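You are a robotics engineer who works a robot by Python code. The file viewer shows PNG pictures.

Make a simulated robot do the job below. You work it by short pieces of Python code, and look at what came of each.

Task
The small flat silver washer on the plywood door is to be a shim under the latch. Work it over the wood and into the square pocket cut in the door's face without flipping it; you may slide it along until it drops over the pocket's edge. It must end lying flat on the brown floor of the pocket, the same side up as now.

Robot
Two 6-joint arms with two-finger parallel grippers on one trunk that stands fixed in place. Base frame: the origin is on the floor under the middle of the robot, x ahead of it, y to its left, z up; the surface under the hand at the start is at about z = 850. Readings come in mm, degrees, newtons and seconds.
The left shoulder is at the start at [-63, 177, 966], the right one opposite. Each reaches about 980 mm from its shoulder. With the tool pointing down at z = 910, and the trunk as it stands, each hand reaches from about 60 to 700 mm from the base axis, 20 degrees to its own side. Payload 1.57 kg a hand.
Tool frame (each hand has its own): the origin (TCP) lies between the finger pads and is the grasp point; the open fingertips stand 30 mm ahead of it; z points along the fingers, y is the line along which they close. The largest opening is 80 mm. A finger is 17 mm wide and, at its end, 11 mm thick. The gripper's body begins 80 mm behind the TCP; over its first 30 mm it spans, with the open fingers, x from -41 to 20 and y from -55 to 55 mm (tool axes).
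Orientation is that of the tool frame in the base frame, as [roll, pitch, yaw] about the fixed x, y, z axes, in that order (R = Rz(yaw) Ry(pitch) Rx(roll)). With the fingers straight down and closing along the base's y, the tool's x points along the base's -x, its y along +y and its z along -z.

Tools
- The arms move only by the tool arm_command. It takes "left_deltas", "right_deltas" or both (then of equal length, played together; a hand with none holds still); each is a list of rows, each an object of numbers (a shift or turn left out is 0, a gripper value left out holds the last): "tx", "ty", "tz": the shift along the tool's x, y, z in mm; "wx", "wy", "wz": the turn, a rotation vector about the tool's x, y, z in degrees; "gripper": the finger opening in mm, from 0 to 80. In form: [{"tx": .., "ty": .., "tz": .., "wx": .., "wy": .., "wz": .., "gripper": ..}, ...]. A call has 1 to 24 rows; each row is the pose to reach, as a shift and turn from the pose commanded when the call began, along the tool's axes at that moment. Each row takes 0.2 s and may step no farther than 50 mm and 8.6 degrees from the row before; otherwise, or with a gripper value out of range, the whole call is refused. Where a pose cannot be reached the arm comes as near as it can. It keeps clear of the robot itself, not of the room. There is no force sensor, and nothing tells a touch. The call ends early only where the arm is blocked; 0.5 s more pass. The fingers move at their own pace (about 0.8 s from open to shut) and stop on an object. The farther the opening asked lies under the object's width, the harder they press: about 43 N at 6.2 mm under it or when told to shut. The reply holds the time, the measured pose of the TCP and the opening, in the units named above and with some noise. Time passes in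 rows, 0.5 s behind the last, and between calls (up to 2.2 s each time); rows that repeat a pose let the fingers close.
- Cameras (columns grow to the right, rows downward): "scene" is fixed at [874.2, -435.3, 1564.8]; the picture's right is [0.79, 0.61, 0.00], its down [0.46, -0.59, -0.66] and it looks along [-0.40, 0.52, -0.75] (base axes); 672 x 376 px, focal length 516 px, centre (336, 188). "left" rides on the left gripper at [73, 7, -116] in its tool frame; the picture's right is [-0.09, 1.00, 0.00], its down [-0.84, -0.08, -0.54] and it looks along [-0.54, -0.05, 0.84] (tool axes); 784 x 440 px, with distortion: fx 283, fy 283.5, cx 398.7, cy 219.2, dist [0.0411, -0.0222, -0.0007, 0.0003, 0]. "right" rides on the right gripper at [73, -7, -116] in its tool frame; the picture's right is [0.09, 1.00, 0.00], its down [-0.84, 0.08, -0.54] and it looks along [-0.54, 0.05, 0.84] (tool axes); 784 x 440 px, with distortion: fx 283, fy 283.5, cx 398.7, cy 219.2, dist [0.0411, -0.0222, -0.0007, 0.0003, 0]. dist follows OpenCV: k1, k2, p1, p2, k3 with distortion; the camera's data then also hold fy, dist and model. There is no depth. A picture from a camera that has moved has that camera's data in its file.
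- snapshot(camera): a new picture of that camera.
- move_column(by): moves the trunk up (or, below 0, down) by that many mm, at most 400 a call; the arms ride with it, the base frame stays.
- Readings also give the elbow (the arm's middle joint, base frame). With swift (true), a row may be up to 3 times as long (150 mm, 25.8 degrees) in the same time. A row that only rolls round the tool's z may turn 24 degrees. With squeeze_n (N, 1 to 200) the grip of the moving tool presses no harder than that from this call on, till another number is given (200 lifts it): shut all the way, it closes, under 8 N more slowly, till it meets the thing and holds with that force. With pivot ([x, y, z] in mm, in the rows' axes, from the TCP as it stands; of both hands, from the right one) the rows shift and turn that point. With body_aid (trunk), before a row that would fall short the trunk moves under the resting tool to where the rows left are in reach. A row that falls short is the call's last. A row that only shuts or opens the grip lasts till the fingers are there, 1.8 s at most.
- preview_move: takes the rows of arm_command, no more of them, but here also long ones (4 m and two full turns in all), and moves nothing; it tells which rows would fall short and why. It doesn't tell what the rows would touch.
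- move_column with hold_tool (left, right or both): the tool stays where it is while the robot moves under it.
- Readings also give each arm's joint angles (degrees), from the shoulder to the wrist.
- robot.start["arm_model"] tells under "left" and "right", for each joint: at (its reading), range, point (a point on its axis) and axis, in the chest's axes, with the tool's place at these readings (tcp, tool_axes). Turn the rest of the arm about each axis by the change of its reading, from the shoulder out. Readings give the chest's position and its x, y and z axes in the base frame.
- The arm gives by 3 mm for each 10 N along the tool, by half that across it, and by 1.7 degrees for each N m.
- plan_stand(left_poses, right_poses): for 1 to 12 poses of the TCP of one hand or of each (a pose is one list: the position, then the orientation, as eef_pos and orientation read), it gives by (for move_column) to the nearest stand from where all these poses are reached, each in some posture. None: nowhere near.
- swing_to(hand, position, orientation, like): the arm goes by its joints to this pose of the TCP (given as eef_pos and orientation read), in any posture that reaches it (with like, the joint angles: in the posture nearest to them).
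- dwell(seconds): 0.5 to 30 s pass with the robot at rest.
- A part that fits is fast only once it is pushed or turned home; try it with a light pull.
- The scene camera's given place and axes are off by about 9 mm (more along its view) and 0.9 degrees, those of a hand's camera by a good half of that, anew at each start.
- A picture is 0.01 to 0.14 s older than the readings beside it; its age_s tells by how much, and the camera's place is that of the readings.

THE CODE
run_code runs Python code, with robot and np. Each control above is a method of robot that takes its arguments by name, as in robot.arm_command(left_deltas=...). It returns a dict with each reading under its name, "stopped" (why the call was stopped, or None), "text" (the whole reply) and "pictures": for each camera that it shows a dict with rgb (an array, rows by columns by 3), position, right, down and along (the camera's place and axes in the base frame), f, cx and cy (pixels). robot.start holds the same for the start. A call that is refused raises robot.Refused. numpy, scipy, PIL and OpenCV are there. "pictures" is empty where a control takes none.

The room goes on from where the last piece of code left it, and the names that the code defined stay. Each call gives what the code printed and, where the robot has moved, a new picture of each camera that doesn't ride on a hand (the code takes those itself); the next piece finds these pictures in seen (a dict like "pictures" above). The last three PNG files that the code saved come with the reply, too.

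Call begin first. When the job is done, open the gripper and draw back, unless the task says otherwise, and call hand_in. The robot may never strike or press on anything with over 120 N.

Request:
begin()

```text
The code runs in /workdir/runs/start0.
time: 0.0
left_eef_pos: [463.0, 114.2, 1127.7]
left_orientation: [-180.0, 0.0, -180.0]
left_finger_gap: 80.1
left_joint angles: [-7.6, 12.0, 0.0, 66.6, -1.2, 80.9, 7.7]
left_elbow: [59.5, 171.3, 1284.9]
right_eef_pos: [464.0, -195.1, 1119.6]
right_orientation: [180.0, 0.0, -180.0]
right_finger_gap: 80.1
right_joint angles: [2.3, 11.0, 0.0, 68.5, 0.4, 80.8, -2.3]
right_elbow: [54.8, -180.0, 1287.3]
trunk travel left (down, up): [-250.0, 78.0]
chest position: [-93.4, 0.4, 971.3]
chest axes: [[0.9871, -0.0002, -0.1601], [0.0002, 1.0, 0.0], [0.1601, 0.0, 0.9871]]
at 0 s; pictures: scene
```

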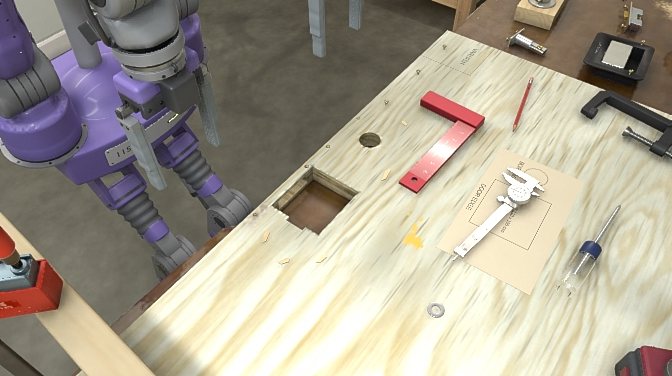

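```python
from PIL import Image
import cv2
print(robot.start.keys())
for k,v in robot.start.items():
    if k not in('pictures','text'): print(k,v)
sc=robot.start['pictures']['scene']
print({k:v for k,v in sc.items() if k!='rgb'})
Image.fromarray(sc['rgb']).resize((1344,752),Image.LANCZOS).save('sc.png')
L=robot.snapshot(camera='left'); R=robot.snapshot(camera='right')
print(L['text'])
for n,s in (('left',L),('right',R)):
    p=s['pictures'][n]
    print({k:v for k,v in p.items() if k!='rgb'})
    Image.fromarray(p['rgb']).resize((1568,880),Image.LANCZOS).save(n+'.png')
```

```text
dict_keys(['stopped', 'text', 'time', 'left_eef_pos', 'left_orientation', 'left_finger_gap', 'left_joint angles', 'left_elbow', 'right_eef_pos', 'right_orientation', 'right_finger_gap', 'right_joint angles', 'right_elbow', 'trunk travel left (down, up)', 'chest position', 'chest axes', 'pictures', 'arm_model'])
stopped None
time 0.0
left_eef_pos [463.0, 114.2, 1127.7]
left_orientation [-180.0, 0.0, -180.0]
left_finger_gap 80.1
left_joint angles [-7.6, 12.0, 0.0, 66.6, -1.2, 80.9, 7.7]
left_elbow [59.5, 171.3, 1284.9]
right_eef_pos [464.0, -195.1, 1119.6]
right_orientation [180.0, 0.0, -180.0]
right_finger_gap 80.1
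right_joint angles [2.3, 11.0, 0.0, 68.5, 0.4, 80.8, -2.3]
right_elbow [54.8, -180.0, 1287.3]
trunk travel left (down, up) [-250.0, 78.0]
chest position [-93.4, 0.4, 971.3]
chest axes [[0.9871, -0.0002, -0.1601], [0.0002, 1.0, 0.0], [0.1601, 0.0, 0.9871]]
arm_model {'left': {'at': [-7.62, 12.01, 0.0, 66.62, -1.23, 80.86, 7.7], 'range': [[-129.0, 129.0], [-52.0, 84.0], [0.0, 0.0], [28.0, 167.0], [-164.0, 164.0], [-115.0, 115.0], [-172.0, 172.0]], 'point': [[30.0, 176.6, -161.9], [30.0, 176.6, 0.0], [51.2, 173.7, 100.7], [100.8, 167.1, 335.7], [389.0, 128.5, 461.4], [488.1, 115.3, 461.4], [498.5, 115.3, 397.2]], 'axis': [[0.0, 0.0, 1.0], [0.0, 0.0, 0.0], [0.0, 0.0, 0.0], [0.0, 0.0, 0.0], [-0.9912, 0.1326, 0.0], [0.1325, 0.9909, 0.0214], [-0.1602, 0.0001, 0.9871]], 'slides': [False, False, False, False, False, False, False], 'tcp': [523.4, 115.3, 244.2], 'tool_axes': [[-0.9871, 0.0002, -0.1602], [0.0002, 1.0, 0.0], [0.1602, -0.0001, -0.9871]]}, 'right': {'at': [2.25, 11.01, 0.0, 68.46, 0.36, 80.78, -2.27], 'range': [[-129.0, 129.0], [-52.0, 84.0], [0.0, 0.0], [28.0, 167.0], [-164.0, 164.0], [-115.0, 115.0], [-172.0, 172.0]], 'point': [[30.0, -176.6, -161.9], [30.0, -176.6, 0.0], [49.6, -177.3, 101.1], [95.5, -179.1, 336.9], [390.0, -190.7, 453.2], [489.9, -194.7, 453.2], [500.3, -194.7, 389.0]], 'axis': [[0.0, 0.0, -1.0], [0.0, 0.0, 0.0], [0.0, 0.0, 0.0], [0.0, 0.0, 0.0], [0.9992, -0.0393, 0.0], [0.0393, 0.9992, 0.0064], [0.1603, 0.0, -0.9871]], 'slides': [False, False, False, False, False, False, False], 'tcp': [525.1, -194.7, 236.0], 'tool_axes': [[-0.9871, 0.0002, -0.1603], [0.0002, 1.0, 0.0], [0.1603, 0.0, -0.9871]]}}
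{'position': array([ 874.2, -435.3, 1564.8]), 'right': array([0.7904, 0.6126, 0.    ]), 'down': array([ 0.4599, -0.5933, -0.6607]), 'along': array([-0.4048,  0.5222, -0.7506]), 'f': 516.5, 'cx': 336.0, 'cy': 188.0, 'age_s': 0.047}
taken
{'position': array([ 390.1,  122.5, 1245.1]), 'right': array([ 0.0927,  0.9957, -0.0016]), 'down': array([ 0.8364, -0.077 ,  0.5427]), 'along': array([ 0.5402, -0.0517, -0.8399]), 'f': 283.0, 'cx': 398.7, 'cy': 219.2, 'fy': 283.5, 'dist': array([ 0.0411, -0.0222, -0.0007,  0.0003,  0.    ]), 'model': 'radial', 'age_s': 0.016}
{'position': array([ 390.5, -202.8, 1235.1]), 'right': array([-9.110e-02,  9.959e-01,  5.000e-04]), 'down': array([0.8366, 0.0763, 0.5425]), 'along': array([ 0.5402,  0.0499, -0.8401]), 'f': 283.0, 'cx': 398.7, 'cy': 219.2, 'fy': 283.5, 'dist': array([ 0.0411, -0.0222, -0.0007,  0.0003,  0.    ]), 'model': 'radial', 'age_s': 0.048}
at 0 s; pictures: sc.png, left.png, right.png
```

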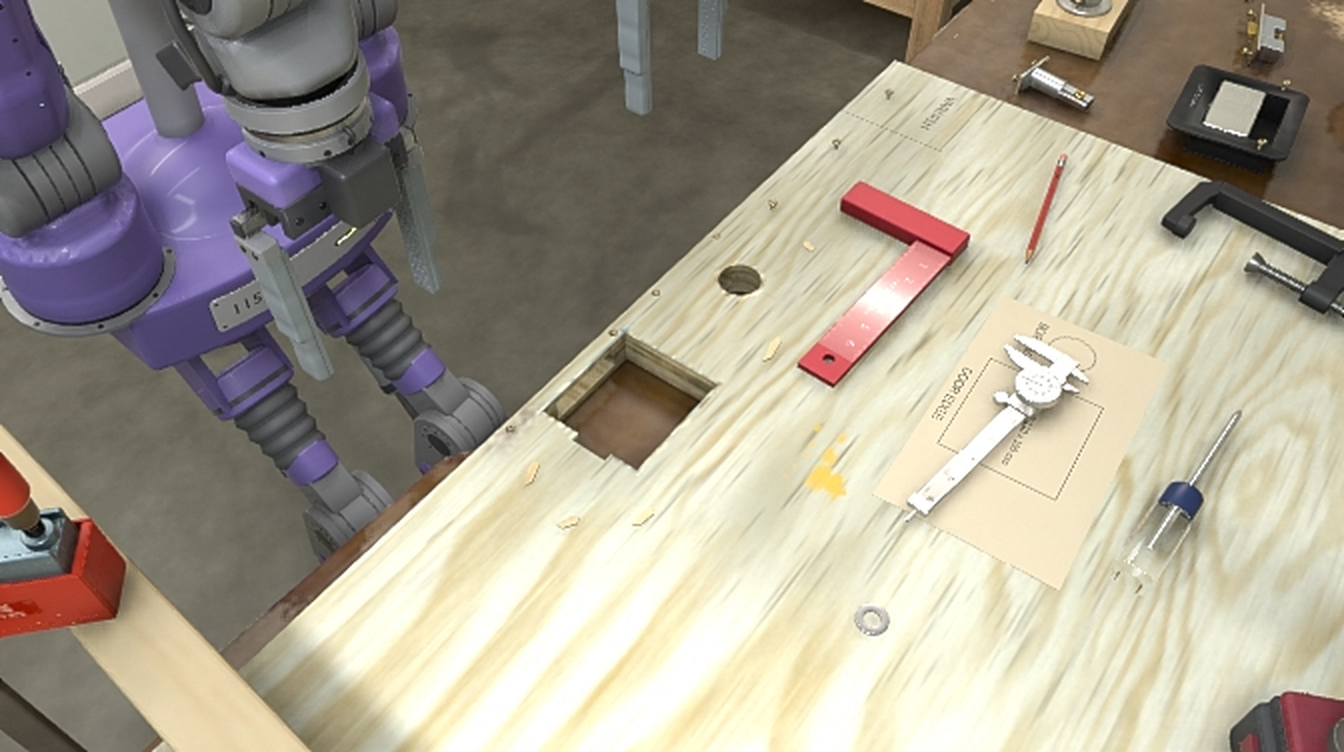

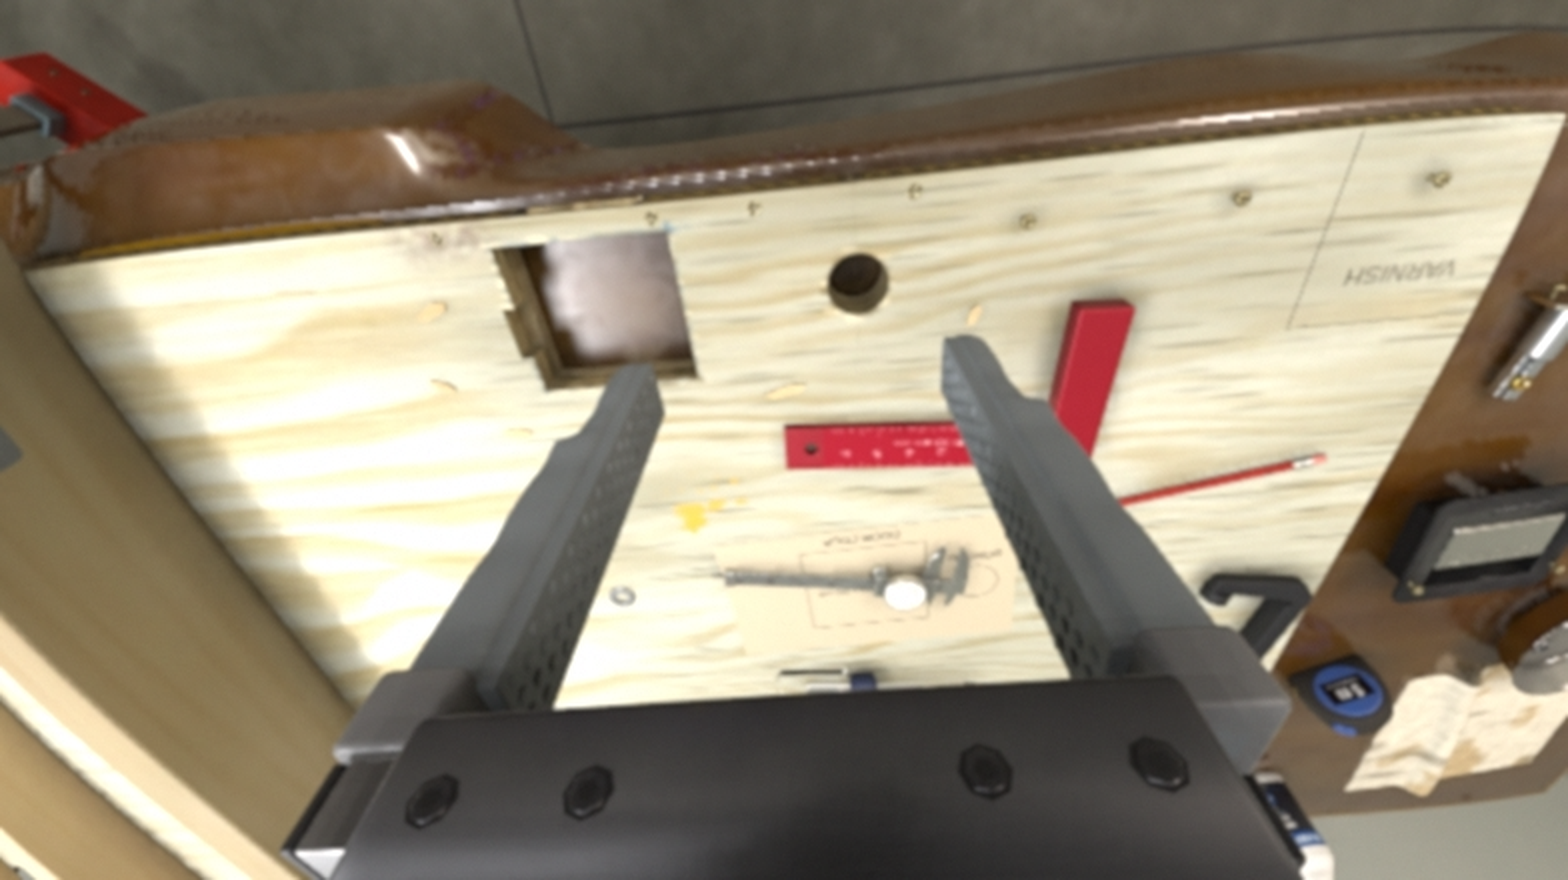

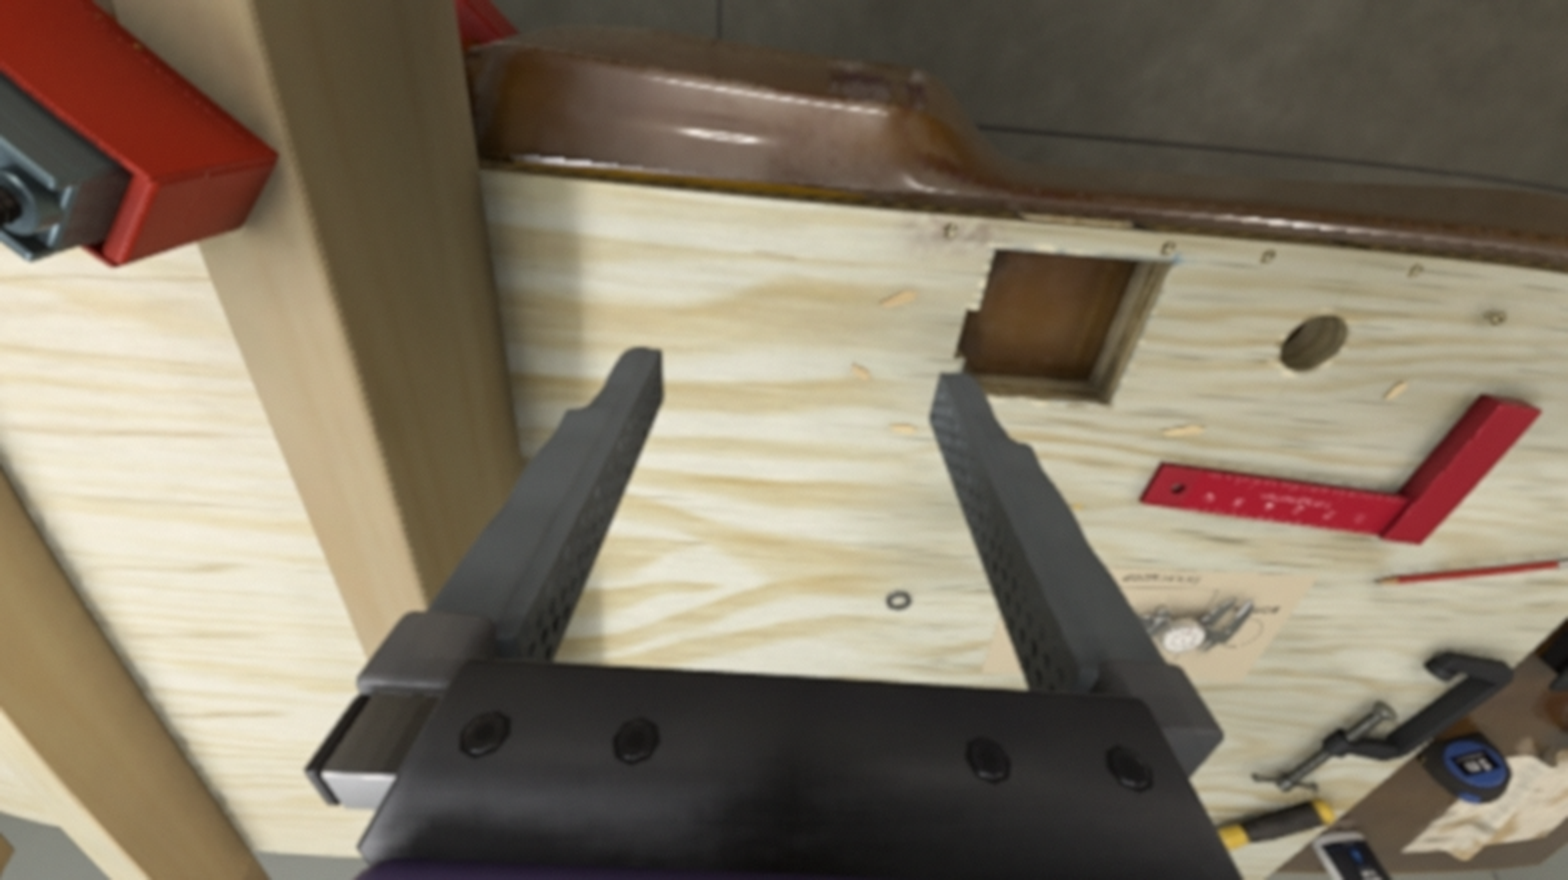

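```python
from scipy.spatial.transform import Rotation as Rot
def ray(p,u,v):
    if 'dist' in p:
        K=np.array([[p['f'],0,p['cx']],[0,p['fy'],p['cy']],[0,0,1.]])
        x,y=cv2.undistortPoints(np.array([[[u,v]]],float),K,np.array(p['dist'],float))[0,0]
    else:
        x=(u-p['cx'])/p['f']; y=(v-p['cy'])/p['f']
    d=np.array(p['along'])+x*np.array(p['right'])+y*np.array(p['down'])
    return np.array(p['position'],float),d/np.linalg.norm(d)
def proj(p,P):
    P=np.atleast_2d(np.array(P,float))-p['position']
    c=np.stack([P@p['right'],P@p['down'],P@p['along']],1)
    if 'dist' in p:
        K=np.array([[p['f'],0,p['cx']],[0,p['fy'],p['cy']],[0,0,1.]])
        return cv2.projectPoints(c,np.zeros(3),np.zeros(3),K,np.array(p['dist'],float))[0][:,0]
    return c[:,:2]/c[:,2:]*p['f']+[p['cx'],p['cy']]
def onz(p,u,v,z):
    o,d=ray(p,u,v); return o+d*(z-o[2])/d[2]
def tri(obs):
    A=np.zeros((3,3));b=np.zeros(3)
    for p,u,v in obs:
        o,d=ray(p,u,v);M=np.eye(3)-np.outer(d,d);A+=M;b+=M@o
    P=np.linalg.solve(A,b)
    res=[np.round(proj(p,P)[0]-[u,v],1) for p,u,v in obs]
    return P,res
pl=L['pictures']['left'];pr=R['pictures']['right']
np.set_printoptions(precision=1,suppress=True)
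pts={'washer':[(435.5,310),(311,298),(449,300)],
'c1':[(313,167),(334,114),(586,131)],'c2':[(360,193),(350,189),(556,202)],
'c3':[(319,234),(273,195),None],'c4':[(272,205),(247,125),(497,125)],
'hole':[(370,139.5),(429,142),(657,171.5)],'sqhole':[(414.5,179.5),(406,224.5),(589,244.5)]}
for k,v in pts.items():
    obs=[(p,)+uv for p,uv in zip((sc,pl,pr),v) if uv]
    print(k,*tri(obs), tri(obs[1:])[0] if len(obs)>2 else '')
def crop(p,u,v,h,s,name,w=None):
    w=w or h
    im=Image.fromarray(p['rgb']).crop((int(u-w),int(v-h),int(u+w),int(v+h))).resize((2*w*s,2*h*s),Image.BICUBIC);im.save(name)
crop(sc,435,310,25,14,'a.png');crop(sc,316,200,50,8,'b.png')
```

```text
washer [768.8 -72.7 895.2] [array([-1.9,  3.7]), array([-1.1,  0.8]), array([4.1, 0.7])] [779.1 -76.3 884.6]
c1 [461.1  34.2 899.2] [array([1. , 4.7]), array([-4.3,  1.1]), array([11.6, -3.1])] [467.   34.8 880.6]
c2 [559.1  36.3 898.5] [array([-0.5,  4.2]), array([-2.3,  0.8]), array([ 7.9, -0.2])] [566.7  35.9 883.5]
c3 [555.6 -66.4 901.4] [array([ 0.7, -0.1]), array([-0.8, -0.6])] 
c4 [463.2 -72.9 899.9] [array([1.8, 4.3]), array([-6.4,  0.1]), array([ 8.7, -3. ])] [469.5 -75.5 881.9]
hole [502.7 145.2 904. ] [array([-0.3,  5.7]), array([-2.8,  1. ]), array([14.2, -0.6])] [510.9 150.3 881.4]
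sqhole [619.6 108.5 907. ] [array([-1.1,  5.5]), array([-1.9,  1.4]), array([9.8, 0.6])] [631.6 110.6 888.2]
at 0 s; pictures: a.png, b.png
```

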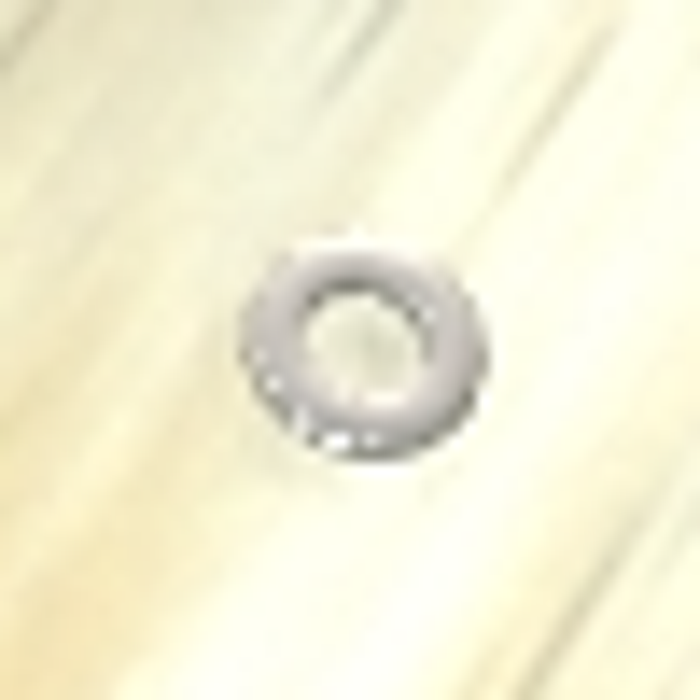

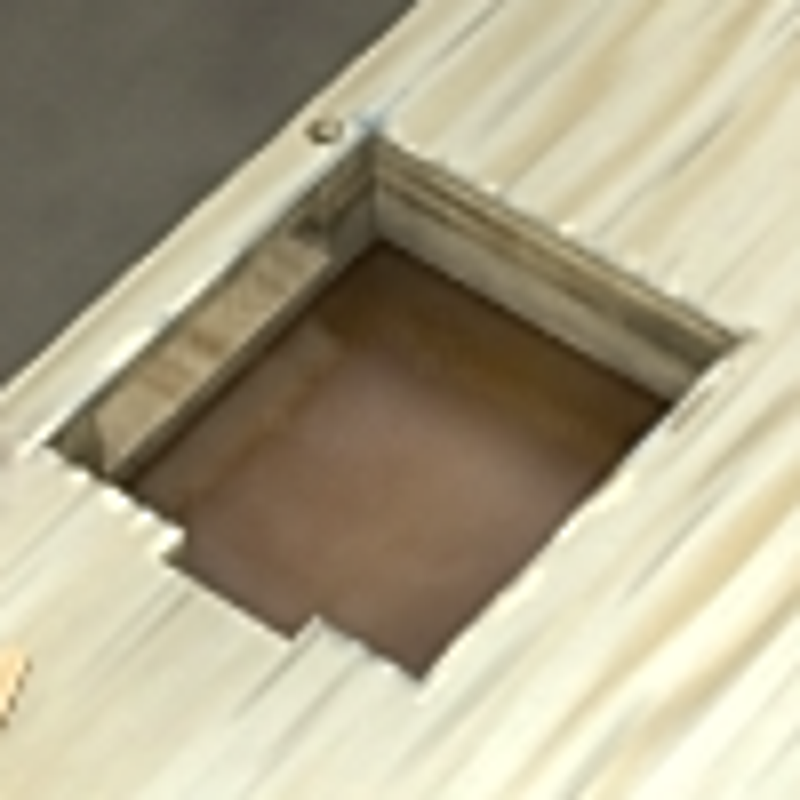

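```python
def ori(Rm): return list(Rot.from_matrix(Rm).as_euler('xyz',degrees=True))
def mat(o): return Rot.from_euler('xyz',o,degrees=True).as_matrix()
R0=mat([180,0,180])
def Rt(tilt=0,yaw=0,side=0):
    # tilt>0: fingers point forward (+x)
    return (Rot.from_euler('z',yaw,degrees=True)*Rot.from_euler('x',side,degrees=True)*Rot.from_euler('y',-tilt,degrees=True)).as_matrix()@R0
print(Rt(20))
for t in (0,10,20,30):
    ps=[[780,-75,915]+ori(Rt(t)),[780,-75,980]+ori(Rt(t)),[515,-20,880]+ori(Rt(t))]
    for h in ('left','right'):
        try:
            r=robot.plan_stand(**{h+'_poses':ps}); print(t,h,r['text'])
        except Exception as e: print(t,h,e)
```

```text
[[-0.9  0.   0.3]
 [ 0.   1.   0. ]
 [-0.3  0.  -0.9]]
0 left by: None
0 right by: None
10 left by: None
10 right by: None
20 left by: None
20 right by: None
30 left by: None
30 right by: None
at 0 s; pictures: scene
```

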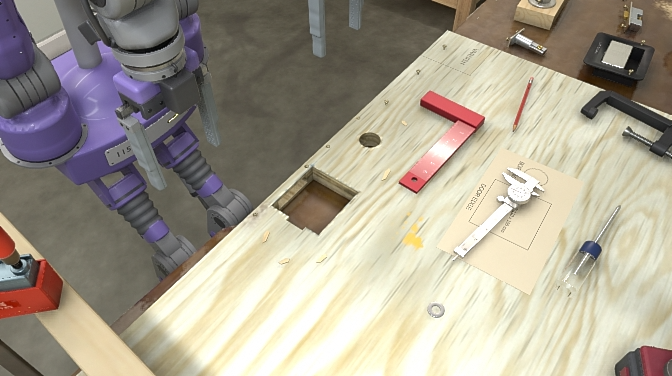

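```python
np.set_printoptions(precision=2,suppress=True)
state=dict(robot.start)
def pose(h,s=None):
    s=s or state
    return np.array(s[h+'_eef_pos'],float),mat(s[h+'_orientation'])
def row(p0,Ra,p,Rb,g=None):
    t=Ra.T@(np.array(p,float)-p0); w=Rot.from_matrix(Ra.T@Rb).as_rotvec(degrees=True)
    d=dict(tx=t[0],ty=t[1],tz=t[2],wx=w[0],wy=w[1],wz=w[2])
    d={k:float(v) for k,v in d.items()}
    if g is not None: d['gripper']=float(g)
    return d
for t in (0,15,30,40,50):
    for h in ('right','left'):
        p0,Ra=pose(h)
        Rm=Rt(t); tip=np.array([780,-75,885.]); P=tip-30*Rm[:,2]
        r=robot.plan_stand(**{h+'_poses':[list(P)+ori(Rm)]})
        r2=robot.preview_move(**{h+'_deltas':[row(p0,Ra,P,Rm)]})
        print(t,h,r['text'],'|',r2['text'])
```

```text
0 right by: None | right hand would fall short: row 1 (row 1: the arm is stretched; short by 185.0 mm and 0.0 degrees; no clear posture reaches the last pose from here; with body_aid the robot looks for a place from which the rows are in reach)
0 left by: None | left hand would fall short: row 1 (row 1: the arm is stretched; short by 231.0 mm and 0.0 degrees; no clear posture reaches the last pose from here; with body_aid the robot looks for a place from which the rows are in reach)
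15 right by: None | right hand would fall short: row 1 (row 1: the arm is stretched; short by 97.0 mm and 4.0 degrees; no clear posture reaches the last pose from here; it does with the tool turned by [0.0, -30.0, 0.0] degrees about the base axes; with body_aid the robot looks for a place from which the rows are in reach)
15 left by: None | left hand would fall short: row 1 (row 1: the arm is stretched; short by 156.0 mm and 6.0 degrees; no clear posture reaches the last pose from here; with body_aid the robot looks for a place from which the rows are in reach)
30 right by: None | every row is in reach
30 left by: None | left hand would fall short: row 1 (row 1: the arm is stretched; short by 42.0 mm and 3.0 degrees; the last pose is in reach with the trunk moved by 50.0 mm; with body_aid the robot looks for a place from which the rows are in reach)
40 right by: 0.0 | every row is in reach
40 left by: None | every row is in reach
50 right by: 0.0 | every row is in reach
50 left by: 0.0 | every row is in reach
at 0 s; pictures: scene
```

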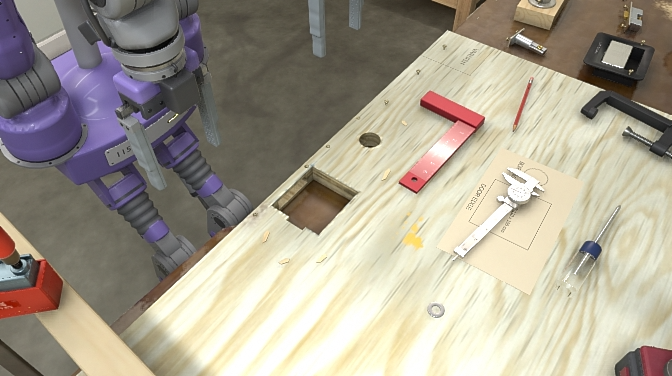

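```python
from scipy.spatial.transform import Slerp
cmd={h:pose(h) for h in('left','right')}
cmd['right']=(cmd['right'][0],R0.copy());cmd['left']=(cmd['left'][0],R0.copy())
def upd(r):
    for k,v in r.items():
        if k!='pictures': state[k]=v
def path(h,wps,step=25,astep=5,g=None,hold=0):
    p0,Ra=cmd[h]; rows=[]; pp,Rp=p0,Ra
    for p,Rb in wps:
        p=np.array(p,float)
        ang=np.degrees(Rot.from_matrix(Rp.T@Rb).magnitude())
        n=max(1,int(np.ceil(max(np.linalg.norm(p-pp)/step,ang/astep)-1e-6)))
        sl=Slerp([0,1],Rot.from_matrix([Rp,Rb]))
        for i in range(1,n+1):
            rows.append((pp+(p-pp)*i/n,sl(i/n).as_matrix()))
        pp,Rp=p,Rb
    rows+= [rows[-1]]*hold
    return rows
def go(h,wps,step=25,astep=5,g=None,hold=0,verbose=True,**kw):
    ps=path(h,wps,step,astep,g,hold)
    for i in range(0,len(ps),24):
        ch=ps[i:i+24]; p0,Ra=cmd[h]
        r=robot.arm_command(**{h+'_deltas':[row(p0,Ra,p,Rb,g) for p,Rb in ch]},**kw)
        upd(r); cmd[h]=ch[-1]
        if r['stopped']:
            print('STOPPED',r['stopped'],r['text']); cmd[h]=pose(h); return r
    if verbose:
        p,Rm=pose(h)
        print(h,'t',r['time'],'meas',p,'err',p-cmd[h][0],'rot',Rot.from_matrix(Rm@cmd[h][1].T).as_rotvec(degrees=True),'gap',r[h+'_finger_gap'])
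    return r
def snap(c,name=None,s=2):
    p=robot.snapshot(camera=c)['pictures'][c]
    if name: Image.fromarray(p['rgb']).resize((p['rgb'].shape[1]*s,p['rgb'].shape[0]*s),Image.BICUBIC).save(name)
    return p
def tcp(tip,Rm): return np.array(tip,float)-30*Rm[:,2]
R35=Rt(35)
r=go('right',[(tcp([720,-75,980],R35),R35)],step=25,astep=4)
print(r['text'])
v1=snap('right','right.png')
```

```text
right t 2.9 meas [ 702.6  -74.9 1005.2] err [-0.19  0.1   0.63] rot [-0.08  0.1  -0.16] gap 80.1
time: 2.9
left_eef_pos: [463.1, 114.2, 1127.7]
left_orientation: [-180.0, 0.0, -180.0]
left_finger_gap: 80.1
left_joint angles: [-7.6, 12.0, 0.0, 66.6, -1.2, 80.9, 7.7]
left_elbow: [59.5, 171.3, 1284.9]
right_eef_pos: [702.6, -74.9, 1005.2]
right_orientation: [-179.9, 34.9, 179.9]
right_finger_gap: 80.1
right_joint angles: [-9.8, 33.4, 0.0, 84.1, -9.6, 46.8, 13.7]
right_elbow: [167.3, -144.5, 1219.3]
right joints allow a turn about the tool's z of: [160.0, -180.0]
trunk travel left (down, up): [-250.0, 78.0]
chest position: [-93.3, 0.4, 971.3]
chest axes: [[0.9871, 0.0, -0.1602], [0.0, 1.0, 0.0], [0.1602, 0.0, 0.9871]]
at 3 s; pictures: scene, right.png
```

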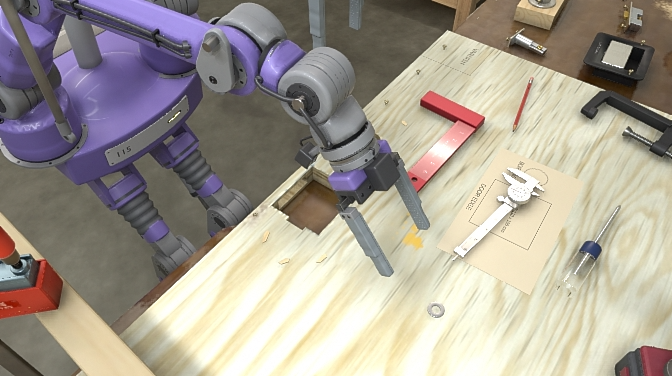

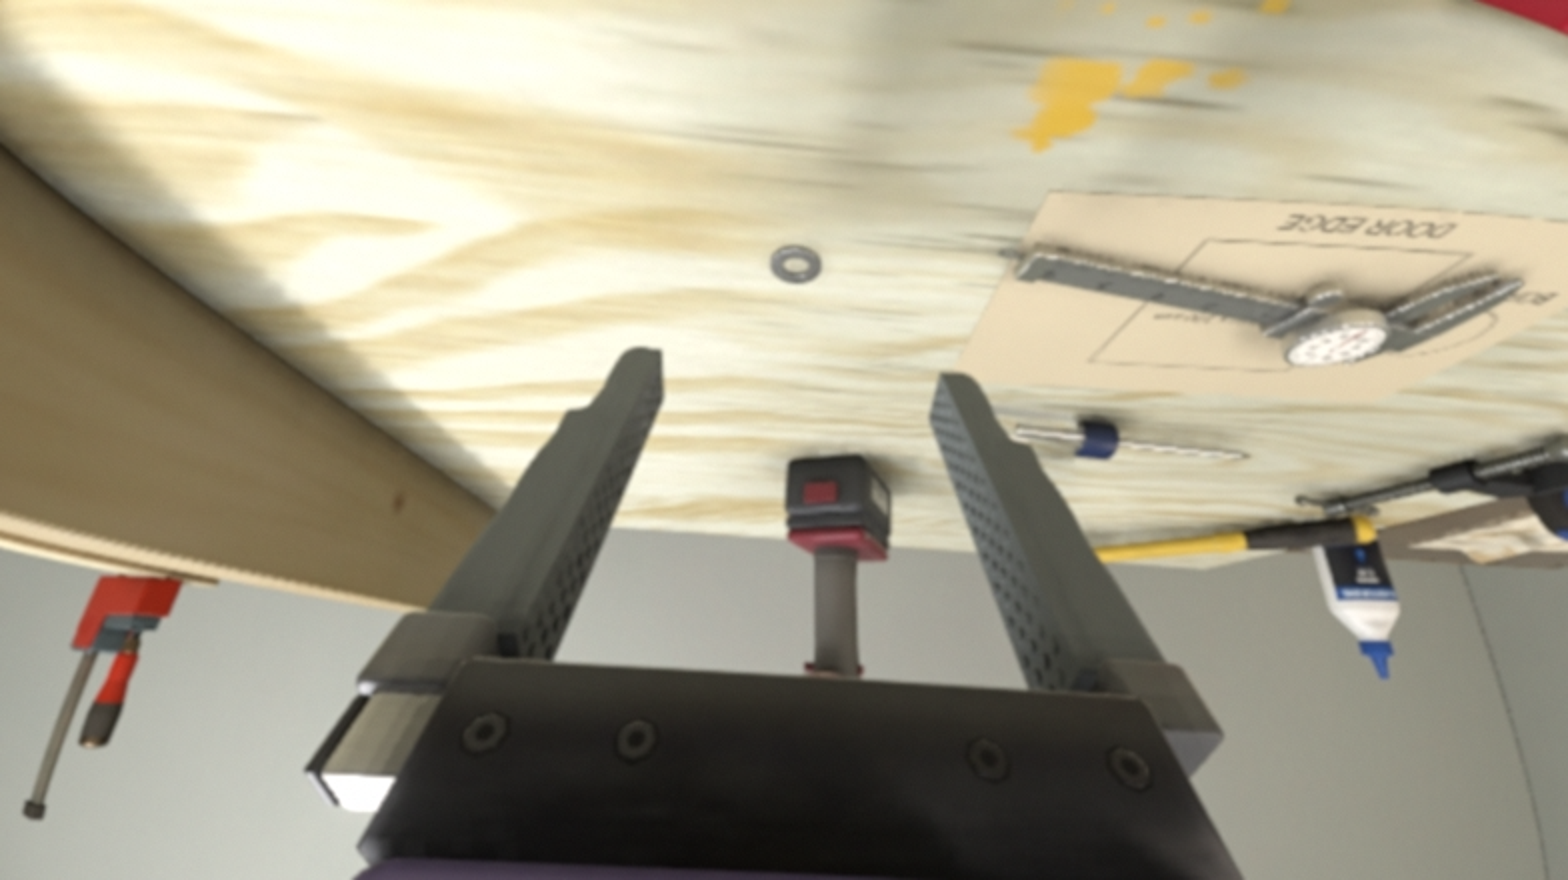

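```python
views=[]
def rec(h='right'):
    s=robot.snapshot(camera=h); p=dict(s['pictures'][h]); p['tp'],p['tR']=pose(h); return p
v1['tp'],v1['tR']=pose('right'); views.append(v1)
pr['tp'],pr['tR']=pose('right',robot.start); views.append(pr)
plan=[([760,-75,940],Rt(38)),([700,-110,950],Rt(30,25)),([690,-30,950],Rt(30,-20)),([620,-60,950],Rt(15,0)),([540,-20,950],Rt(0,0)),([500,-60,960],Rt(10,25)),([480,-10,960],Rt(10,-15))]
for tip,Rm in plan:
    p0,Ra=cmd['right']
    pv=robot.preview_move(right_deltas=[row(p0,Ra,tcp(tip,Rm),Rm)])['text']
    if 'every row' not in pv: print('skip',tip,pv); continue
    r=go('right',[(tcp(tip,Rm),Rm)],step=25,astep=4,hold=2)
    if r['stopped']: break
    views.append(rec())
ims=[v['rgb'] for v in views[2:]]
while len(ims)%2: ims.append(np.zeros_like(ims[0]))
Image.fromarray(np.vstack([np.hstack(ims[i:i+2]) for i in range(0,len(ims),2)])).save('m.png')
```

```text
right t 4.1 meas [740.7 -74.3 963.7] err [-0.83  0.7   0.06] rot [-0.  -0.1 -0.1] gap 80.1
right t 6.0 meas [ 686.1 -115.6  975.7] err [-0.31  0.74 -0.28] rot [-0.2   0.02  0.1 ] gap 80.1
right t 8.9 meas [674.8 -23.9 975.7] err [-1.1   0.97 -0.28] rot [0.28 0.   0.05] gap 80.1
right t 10.8 meas [611.4 -58.5 979.2] err [-0.84  1.5   0.22] rot [-0.  -0.3  0. ] gap 80.1
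right t 12.3 meas [540.8 -20.6 980.9] err [ 0.8 -0.6  0.9] rot [ 0.   0.2 -0.1] gap 80.1
right t 14.2 meas [496.7 -61.7 990. ] err [1.42 0.5  0.46] rot [-0.22  0.01 -0.13] gap 80.1
right t 16.7 meas [475.5  -7.7 990.3] err [0.53 0.95 0.76] rot [-0.31 -0.02 -0.25] gap 80.1
at 17 s; pictures: scene, m.png
```

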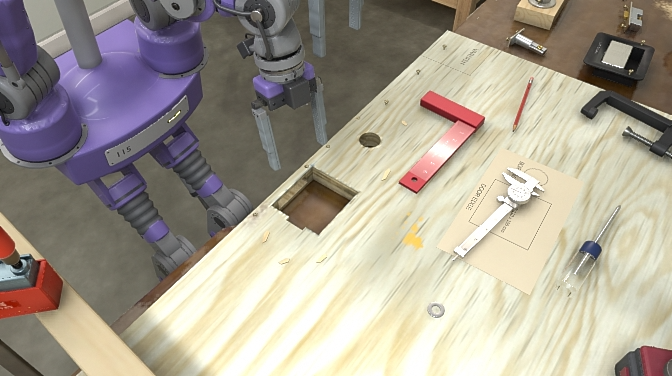

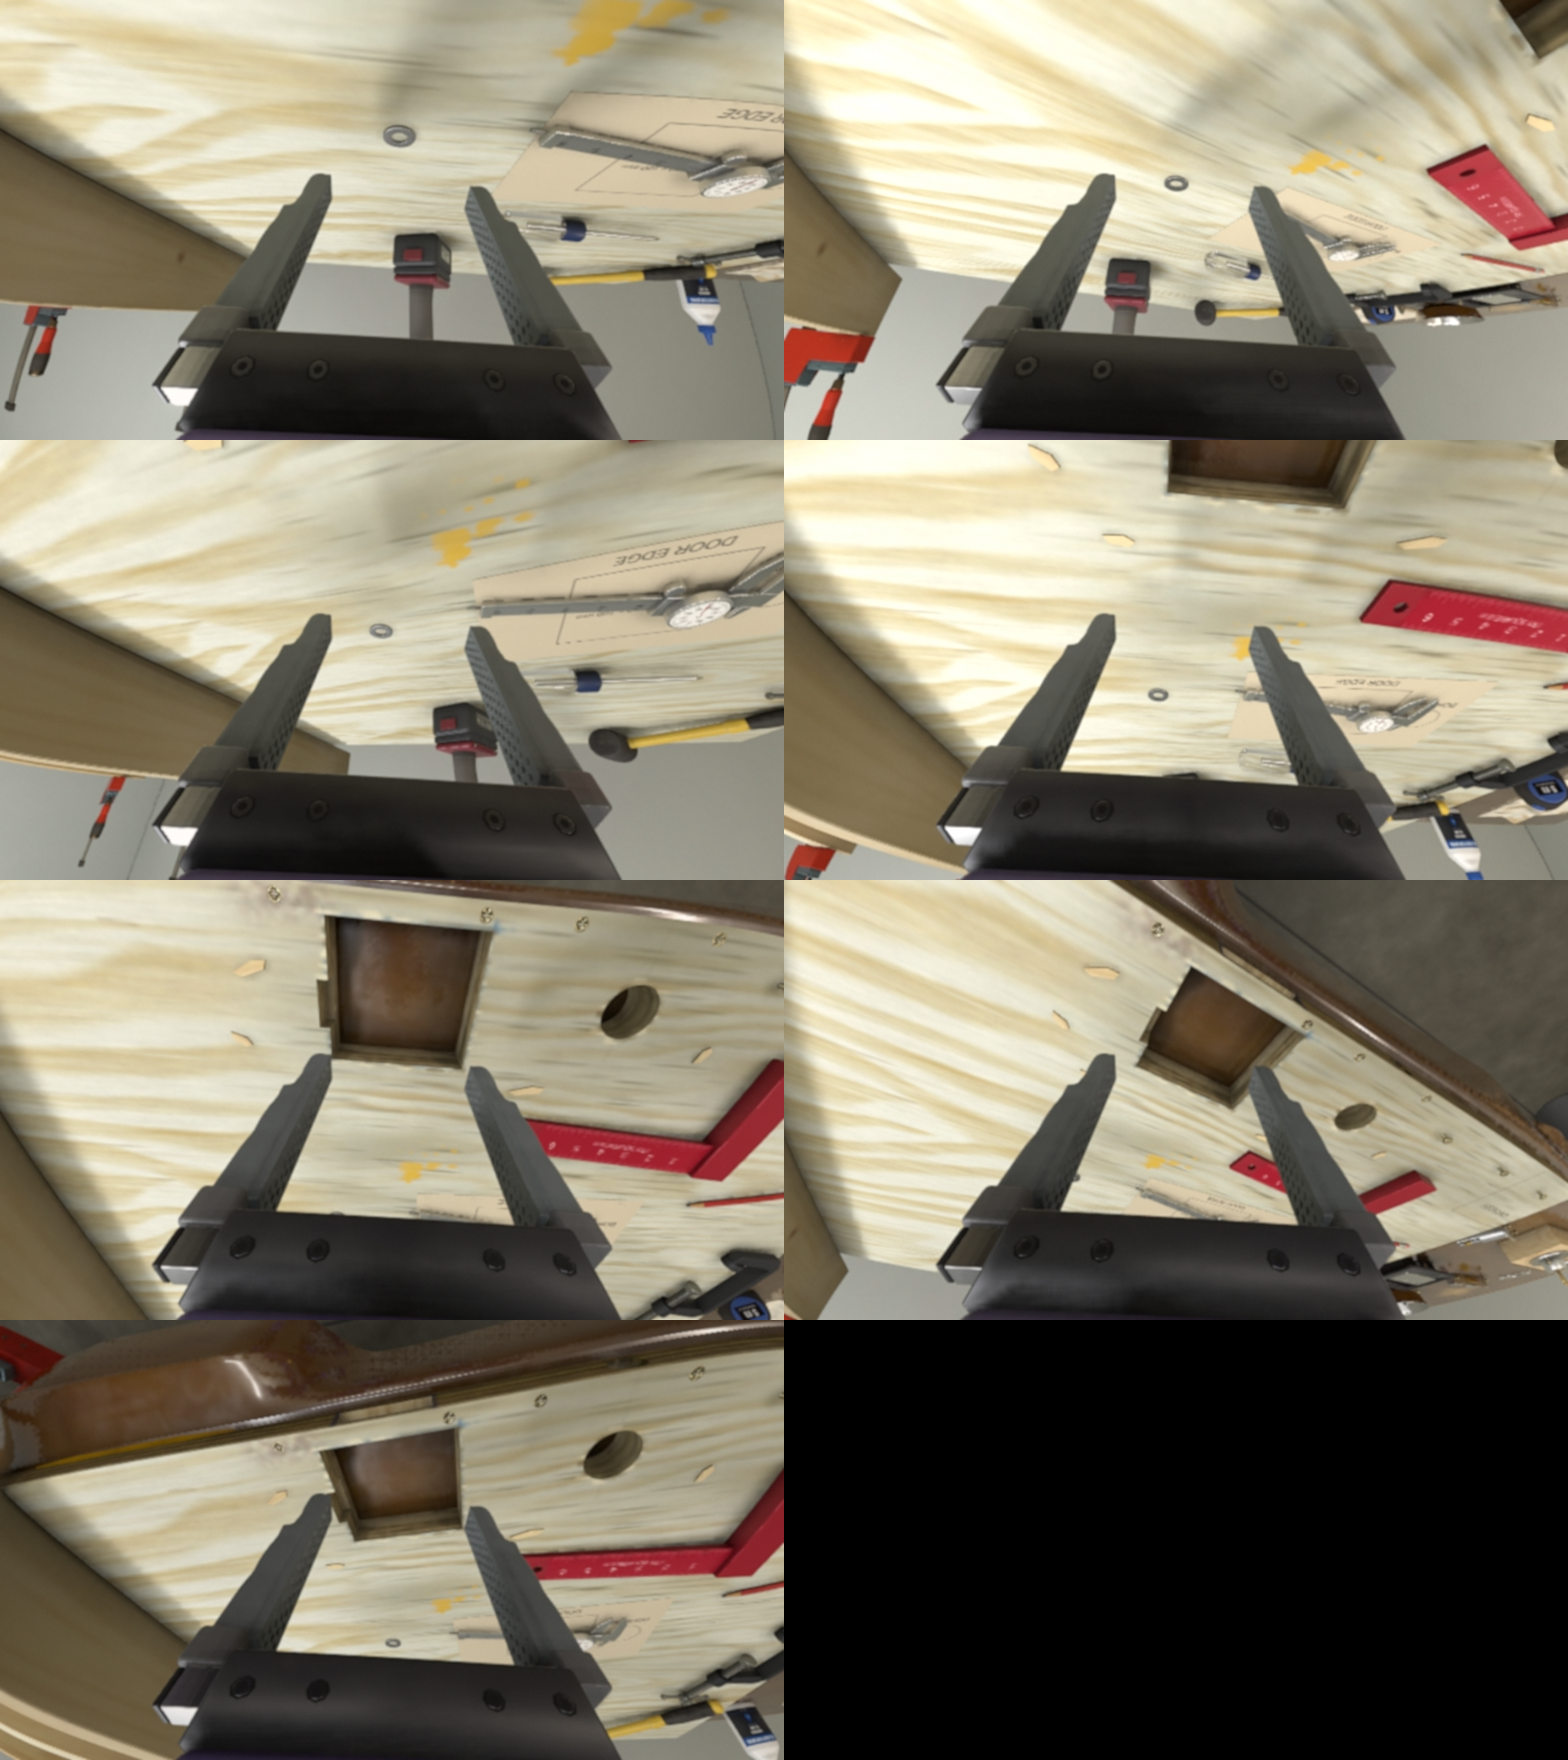

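```python
from scipy.optimize import least_squares
def fix(p,m):
    q=dict(p); C=np.stack([p['right'],p['down'],p['along']],1)
    u,_,vt=np.linalg.svd(C); C=u@vt
    q['position']=p['position']+C@m[:3]
    C=C@Rot.from_rotvec(m[3:6],degrees=True).as_matrix()
    q['right'],q['down'],q['along']=C.T
    return q
gm=np.ones((440,784),np.uint8)*255
cv2.fillPoly(gm,[np.array([[312,165],[340,168],[340,205],[285,322],[505,335],[455,210],[462,178],[490,178],[530,225],[575,320],[625,360],[630,440],[140,440],[145,380],[195,295],[275,195]])],0)
def ortho(p,z,x0=440,x1=880,y0=-230,y1=200,res=1.,mask=True):
    X,Y=np.meshgrid(np.arange(x0,x1,res),np.arange(y0,y1,res),indexing='ij')
    P=np.stack([X.ravel(),Y.ravel(),np.full(X.size,z)],1)-p['position']
    c=np.stack([P@p['right'],P@p['down'],P@p['along']],1)
    x=c[:,0]/c[:,2];y=c[:,1]/c[:,2];r2=x*x+y*y
    if 'dist' in p:
        k1,k2,p1,p2,k3=p['dist'];f=1+k1*r2+k2*r2*r2
        u=(x*f+2*p1*x*y+p2*(r2+2*x*x))*p['f']+p['cx'];v=(y*f+p1*(r2+2*y*y)+2*p2*x*y)*p['fy']+p['cy']
    else: u=x*p['f']+p['cx'];v=y*p['f']+p['cy']
    bad=(c[:,2]<10)|(r2>3);u[bad]=-100
    u=u.reshape(X.shape).astype(np.float32);v=v.reshape(X.shape).astype(np.float32)
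    im=cv2.remap(p['rgb'],u,v,cv2.INTER_CUBIC)
    mk=cv2.remap(gm if (mask and 'dist' in p) else np.full(p['rgb'].shape[:2],255,np.uint8),u,v,cv2.INTER_NEAREST)>0
    return im,mk
def matches(m,z,srch=10):
    vs=[fix(v,m) for v in views]; O=[ortho(v,z) for v in vs]
    G=[]
    for im,mk in O:
        g=im[...,2].astype(np.float32); G.append(cv2.GaussianBlur(g,(0,0),1.0)-cv2.GaussianBlur(g,(0,0),6))
    out=[];H=16
    for i in range(len(vs)):
      for j in range(i+1,len(vs)):
        for a in range(H+srch,G[0].shape[0]-H-srch,16):
          for b in range(H+srch,G[0].shape[1]-H-srch,16):
            x,y=440+a,-230+b
            if (x<590 and -100<y<60) or (x>590 and y>60) or (x>730 and y>-20) or (x<550 and y>105): continue
            S=H+srch
            if not(O[i][1][a-H:a+H+1,b-H:b+H+1].all() and O[j][1][a-S:a+S+1,b-S:b+S+1].all()):continue
            T=G[i][a-H:a+H+1,b-H:b+H+1]
            gy,gx=np.gradient(T);ev=np.linalg.eigvalsh([[np.mean(gx*gx),np.mean(gx*gy)],[np.mean(gx*gy),np.mean(gy*gy)]])
            if ev[0]<0.5: continue
            c=cv2.matchTemplate(G[j][a-S:a+S+1,b-S:b+S+1],T,cv2.TM_CCOEFF_NORMED)
            k,l=np.unravel_index(c.argmax(),c.shape)
            if c[k,l]<0.85 or k in(0,2*srch) or l in(0,2*srch):continue
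            dk=0.5*(c[k-1,l]-c[k+1,l])/(c[k-1,l]-2*c[k,l]+c[k+1,l]);dl=0.5*(c[k,l-1]-c[k,l+1])/(c[k,l-1]-2*c[k,l]+c[k,l+1])
            ua=proj(vs[i],[x,y,z])[0];ub=proj(vs[j],[x+k+dk-srch,y+l+dl-srch,z])[0]
            out.append((i,j,*ua,*ub))
    return np.array(out)
def norm(uv):
    p=views[0];K=np.array([[p['f'],0,p['cx']],[0,p['fy'],p['cy']],[0,0,1.]])
    return np.c_[cv2.undistortPoints(np.ascontiguousarray(uv).reshape(-1,1,2),K,np.array(p['dist'],float))[:,0],np.ones(len(uv))]
m=np.zeros(6);z=885.
for it in range(3):
    M=matches(m,z,10 if it==0 else 5); I=M[:,0].astype(int);J=M[:,1].astype(int);na=norm(M[:,2:4]);nb=norm(M[:,4:6])
    def f(q):
        vs=[fix(v,q[:6]) for v in views];C=np.array([np.stack([v['right'],v['down'],v['along']],1) for v in vs]);o=np.array([v['position'] for v in vs])
        def hit(I,n):
            d=np.einsum('nij,nj->ni',C[I],n);return o[I]+d*((q[6]-o[I][:,2])/d[:,2])[:,None]
        return np.r_[(hit(I,na)-hit(J,nb))[:,:2].ravel(),q[:3]/3,q[3:6]/0.4]
    s=least_squares(f,np.r_[m,z],loss='soft_l1',f_scale=0.7);m=s.x[:6];z=s.x[6]
    print(len(M),s.x,np.median(abs(s.fun)))
O=[ortho(fix(v,m),z) for v in views]
acc=sum(im*mk[...,None].astype(float) for im,mk in O)/np.maximum(1,sum(mk.astype(float) for im,mk in O))[...,None]
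Image.fromarray(acc.astype(np.uint8)[::-1,::-1]).resize((1290,1320),Image.BICUBIC).save('o.png')
```

```text
368 [ -0.14   1.13  -9.18   0.07   0.     0.11 887.86] 0.49957745860911285
492 [  0.46   0.84  -9.24   0.04  -0.08   0.08 887.47] 0.5380402575881931
493 [  0.47   0.8   -9.25   0.04  -0.08   0.08 887.45] 0.5382828727634692
at 17 s; pictures: o.png
```

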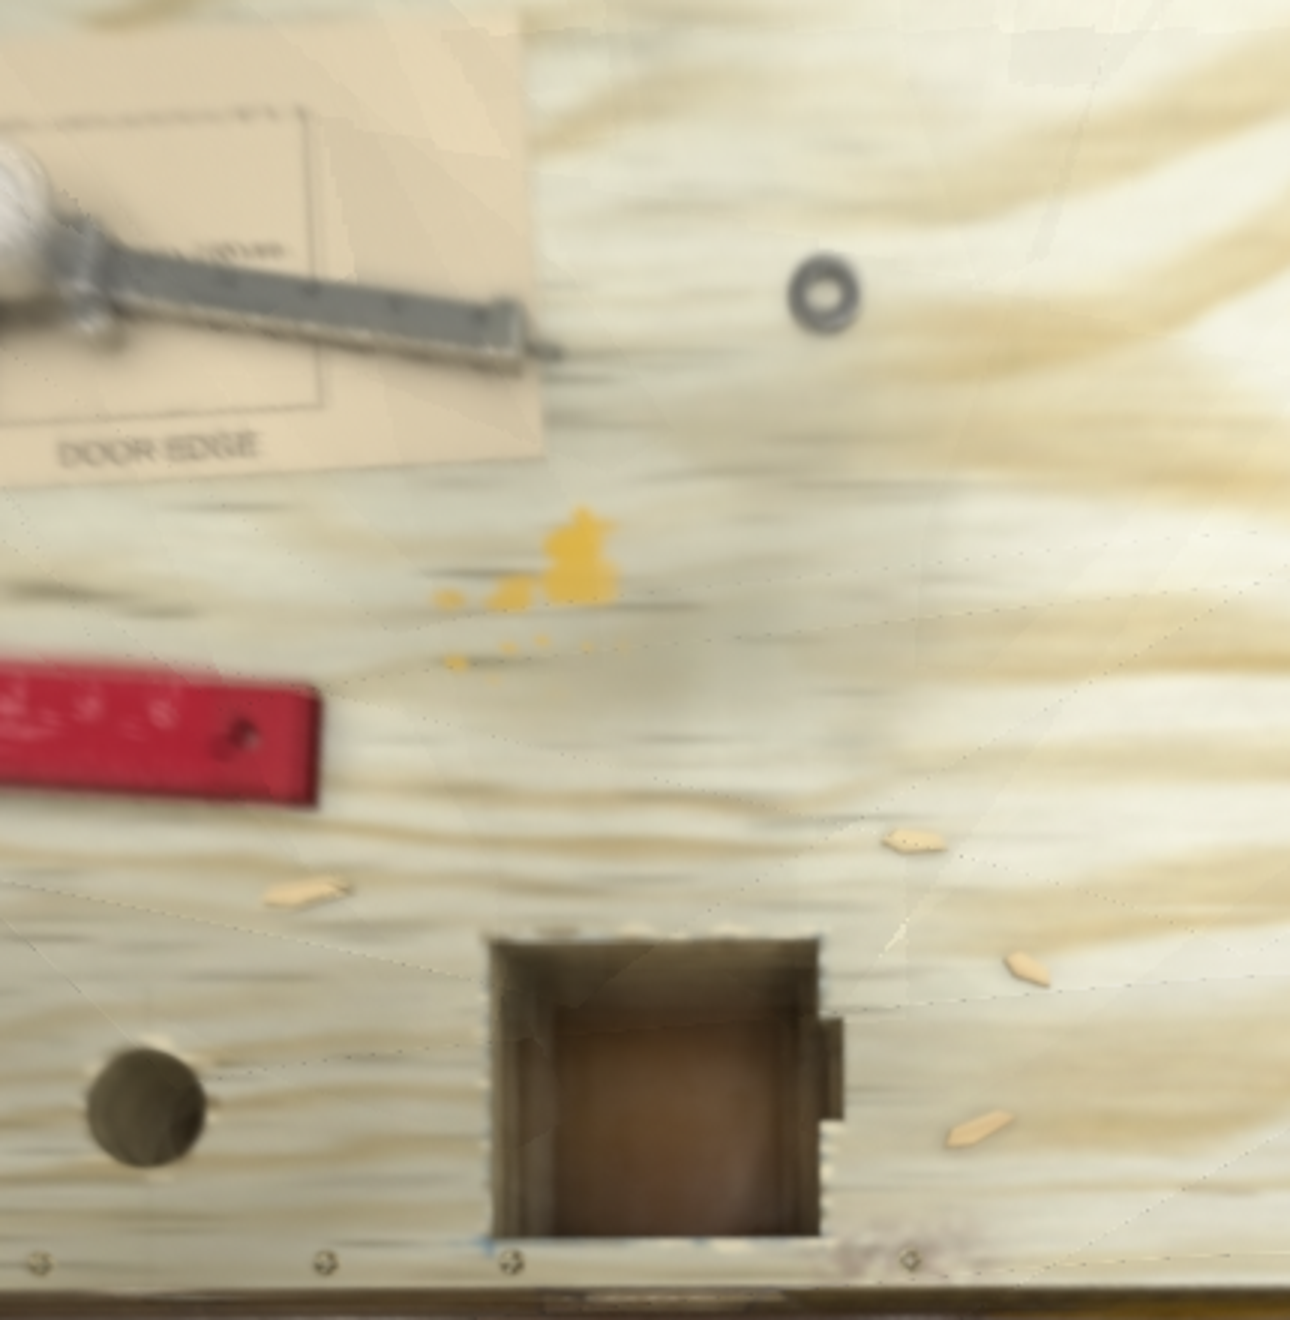

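```python
zd=z
v=fix(views[6],m)
im=Image.fromarray(v['rgb']).crop((300,20,520,220)).resize((1320,1200),Image.BICUBIC)
from PIL import ImageDraw
d=ImageDraw.Draw(im)
def mark(d,p,P,x0,y0,s,col,r=3):
    for u,w in proj(p,P):
        u=(u+.5-x0)*s;w=(w+.5-y0)*s;d.ellipse((u-r,w-r,u+r,w+r),outline=col)
for zz,col in ((zd,'red'),(zd-20,'yellow'),(zd-30,'lime'),(zd-40,'cyan')):
    mark(d,v,[[x,y,zz] for x in(467,567) for y in(-74,35.5)],300,20,6,col)
mark(d,v,[v['tp']+v['tR']@[a,b,30] for a in(-8.5,8.5) for b in(-51,-40,40,51)],300,20,6,'magenta')
im.save('a.png')
v=fix(views[2],m)
im=Image.fromarray(v['rgb']).crop((270,110,530,260)).resize((1560,900),Image.BICUBIC);d=ImageDraw.Draw(im)
mark(d,v,[v['tp']+v['tR']@[a,b,30] for a in(-8.5,8.5) for b in(-51,-40,40,51)],270,110,6,'magenta')
v0=views[2]
mark(d,v0,[v['tp']+v['tR']@[a,b,30] for a in(-8.5,8.5) for b in(-51,-40,40,51)],270,110,6,'blue')
th=np.linspace(0,2*np.pi,24,endpoint=False)
mark(d,v,np.c_[780+12*np.cos(th),-75+12*np.sin(th),0*th+zd+2.5],270,110,6,'red',1)
im.save('b.png')
```

```text
at 17 s; pictures: a.png, b.png
```

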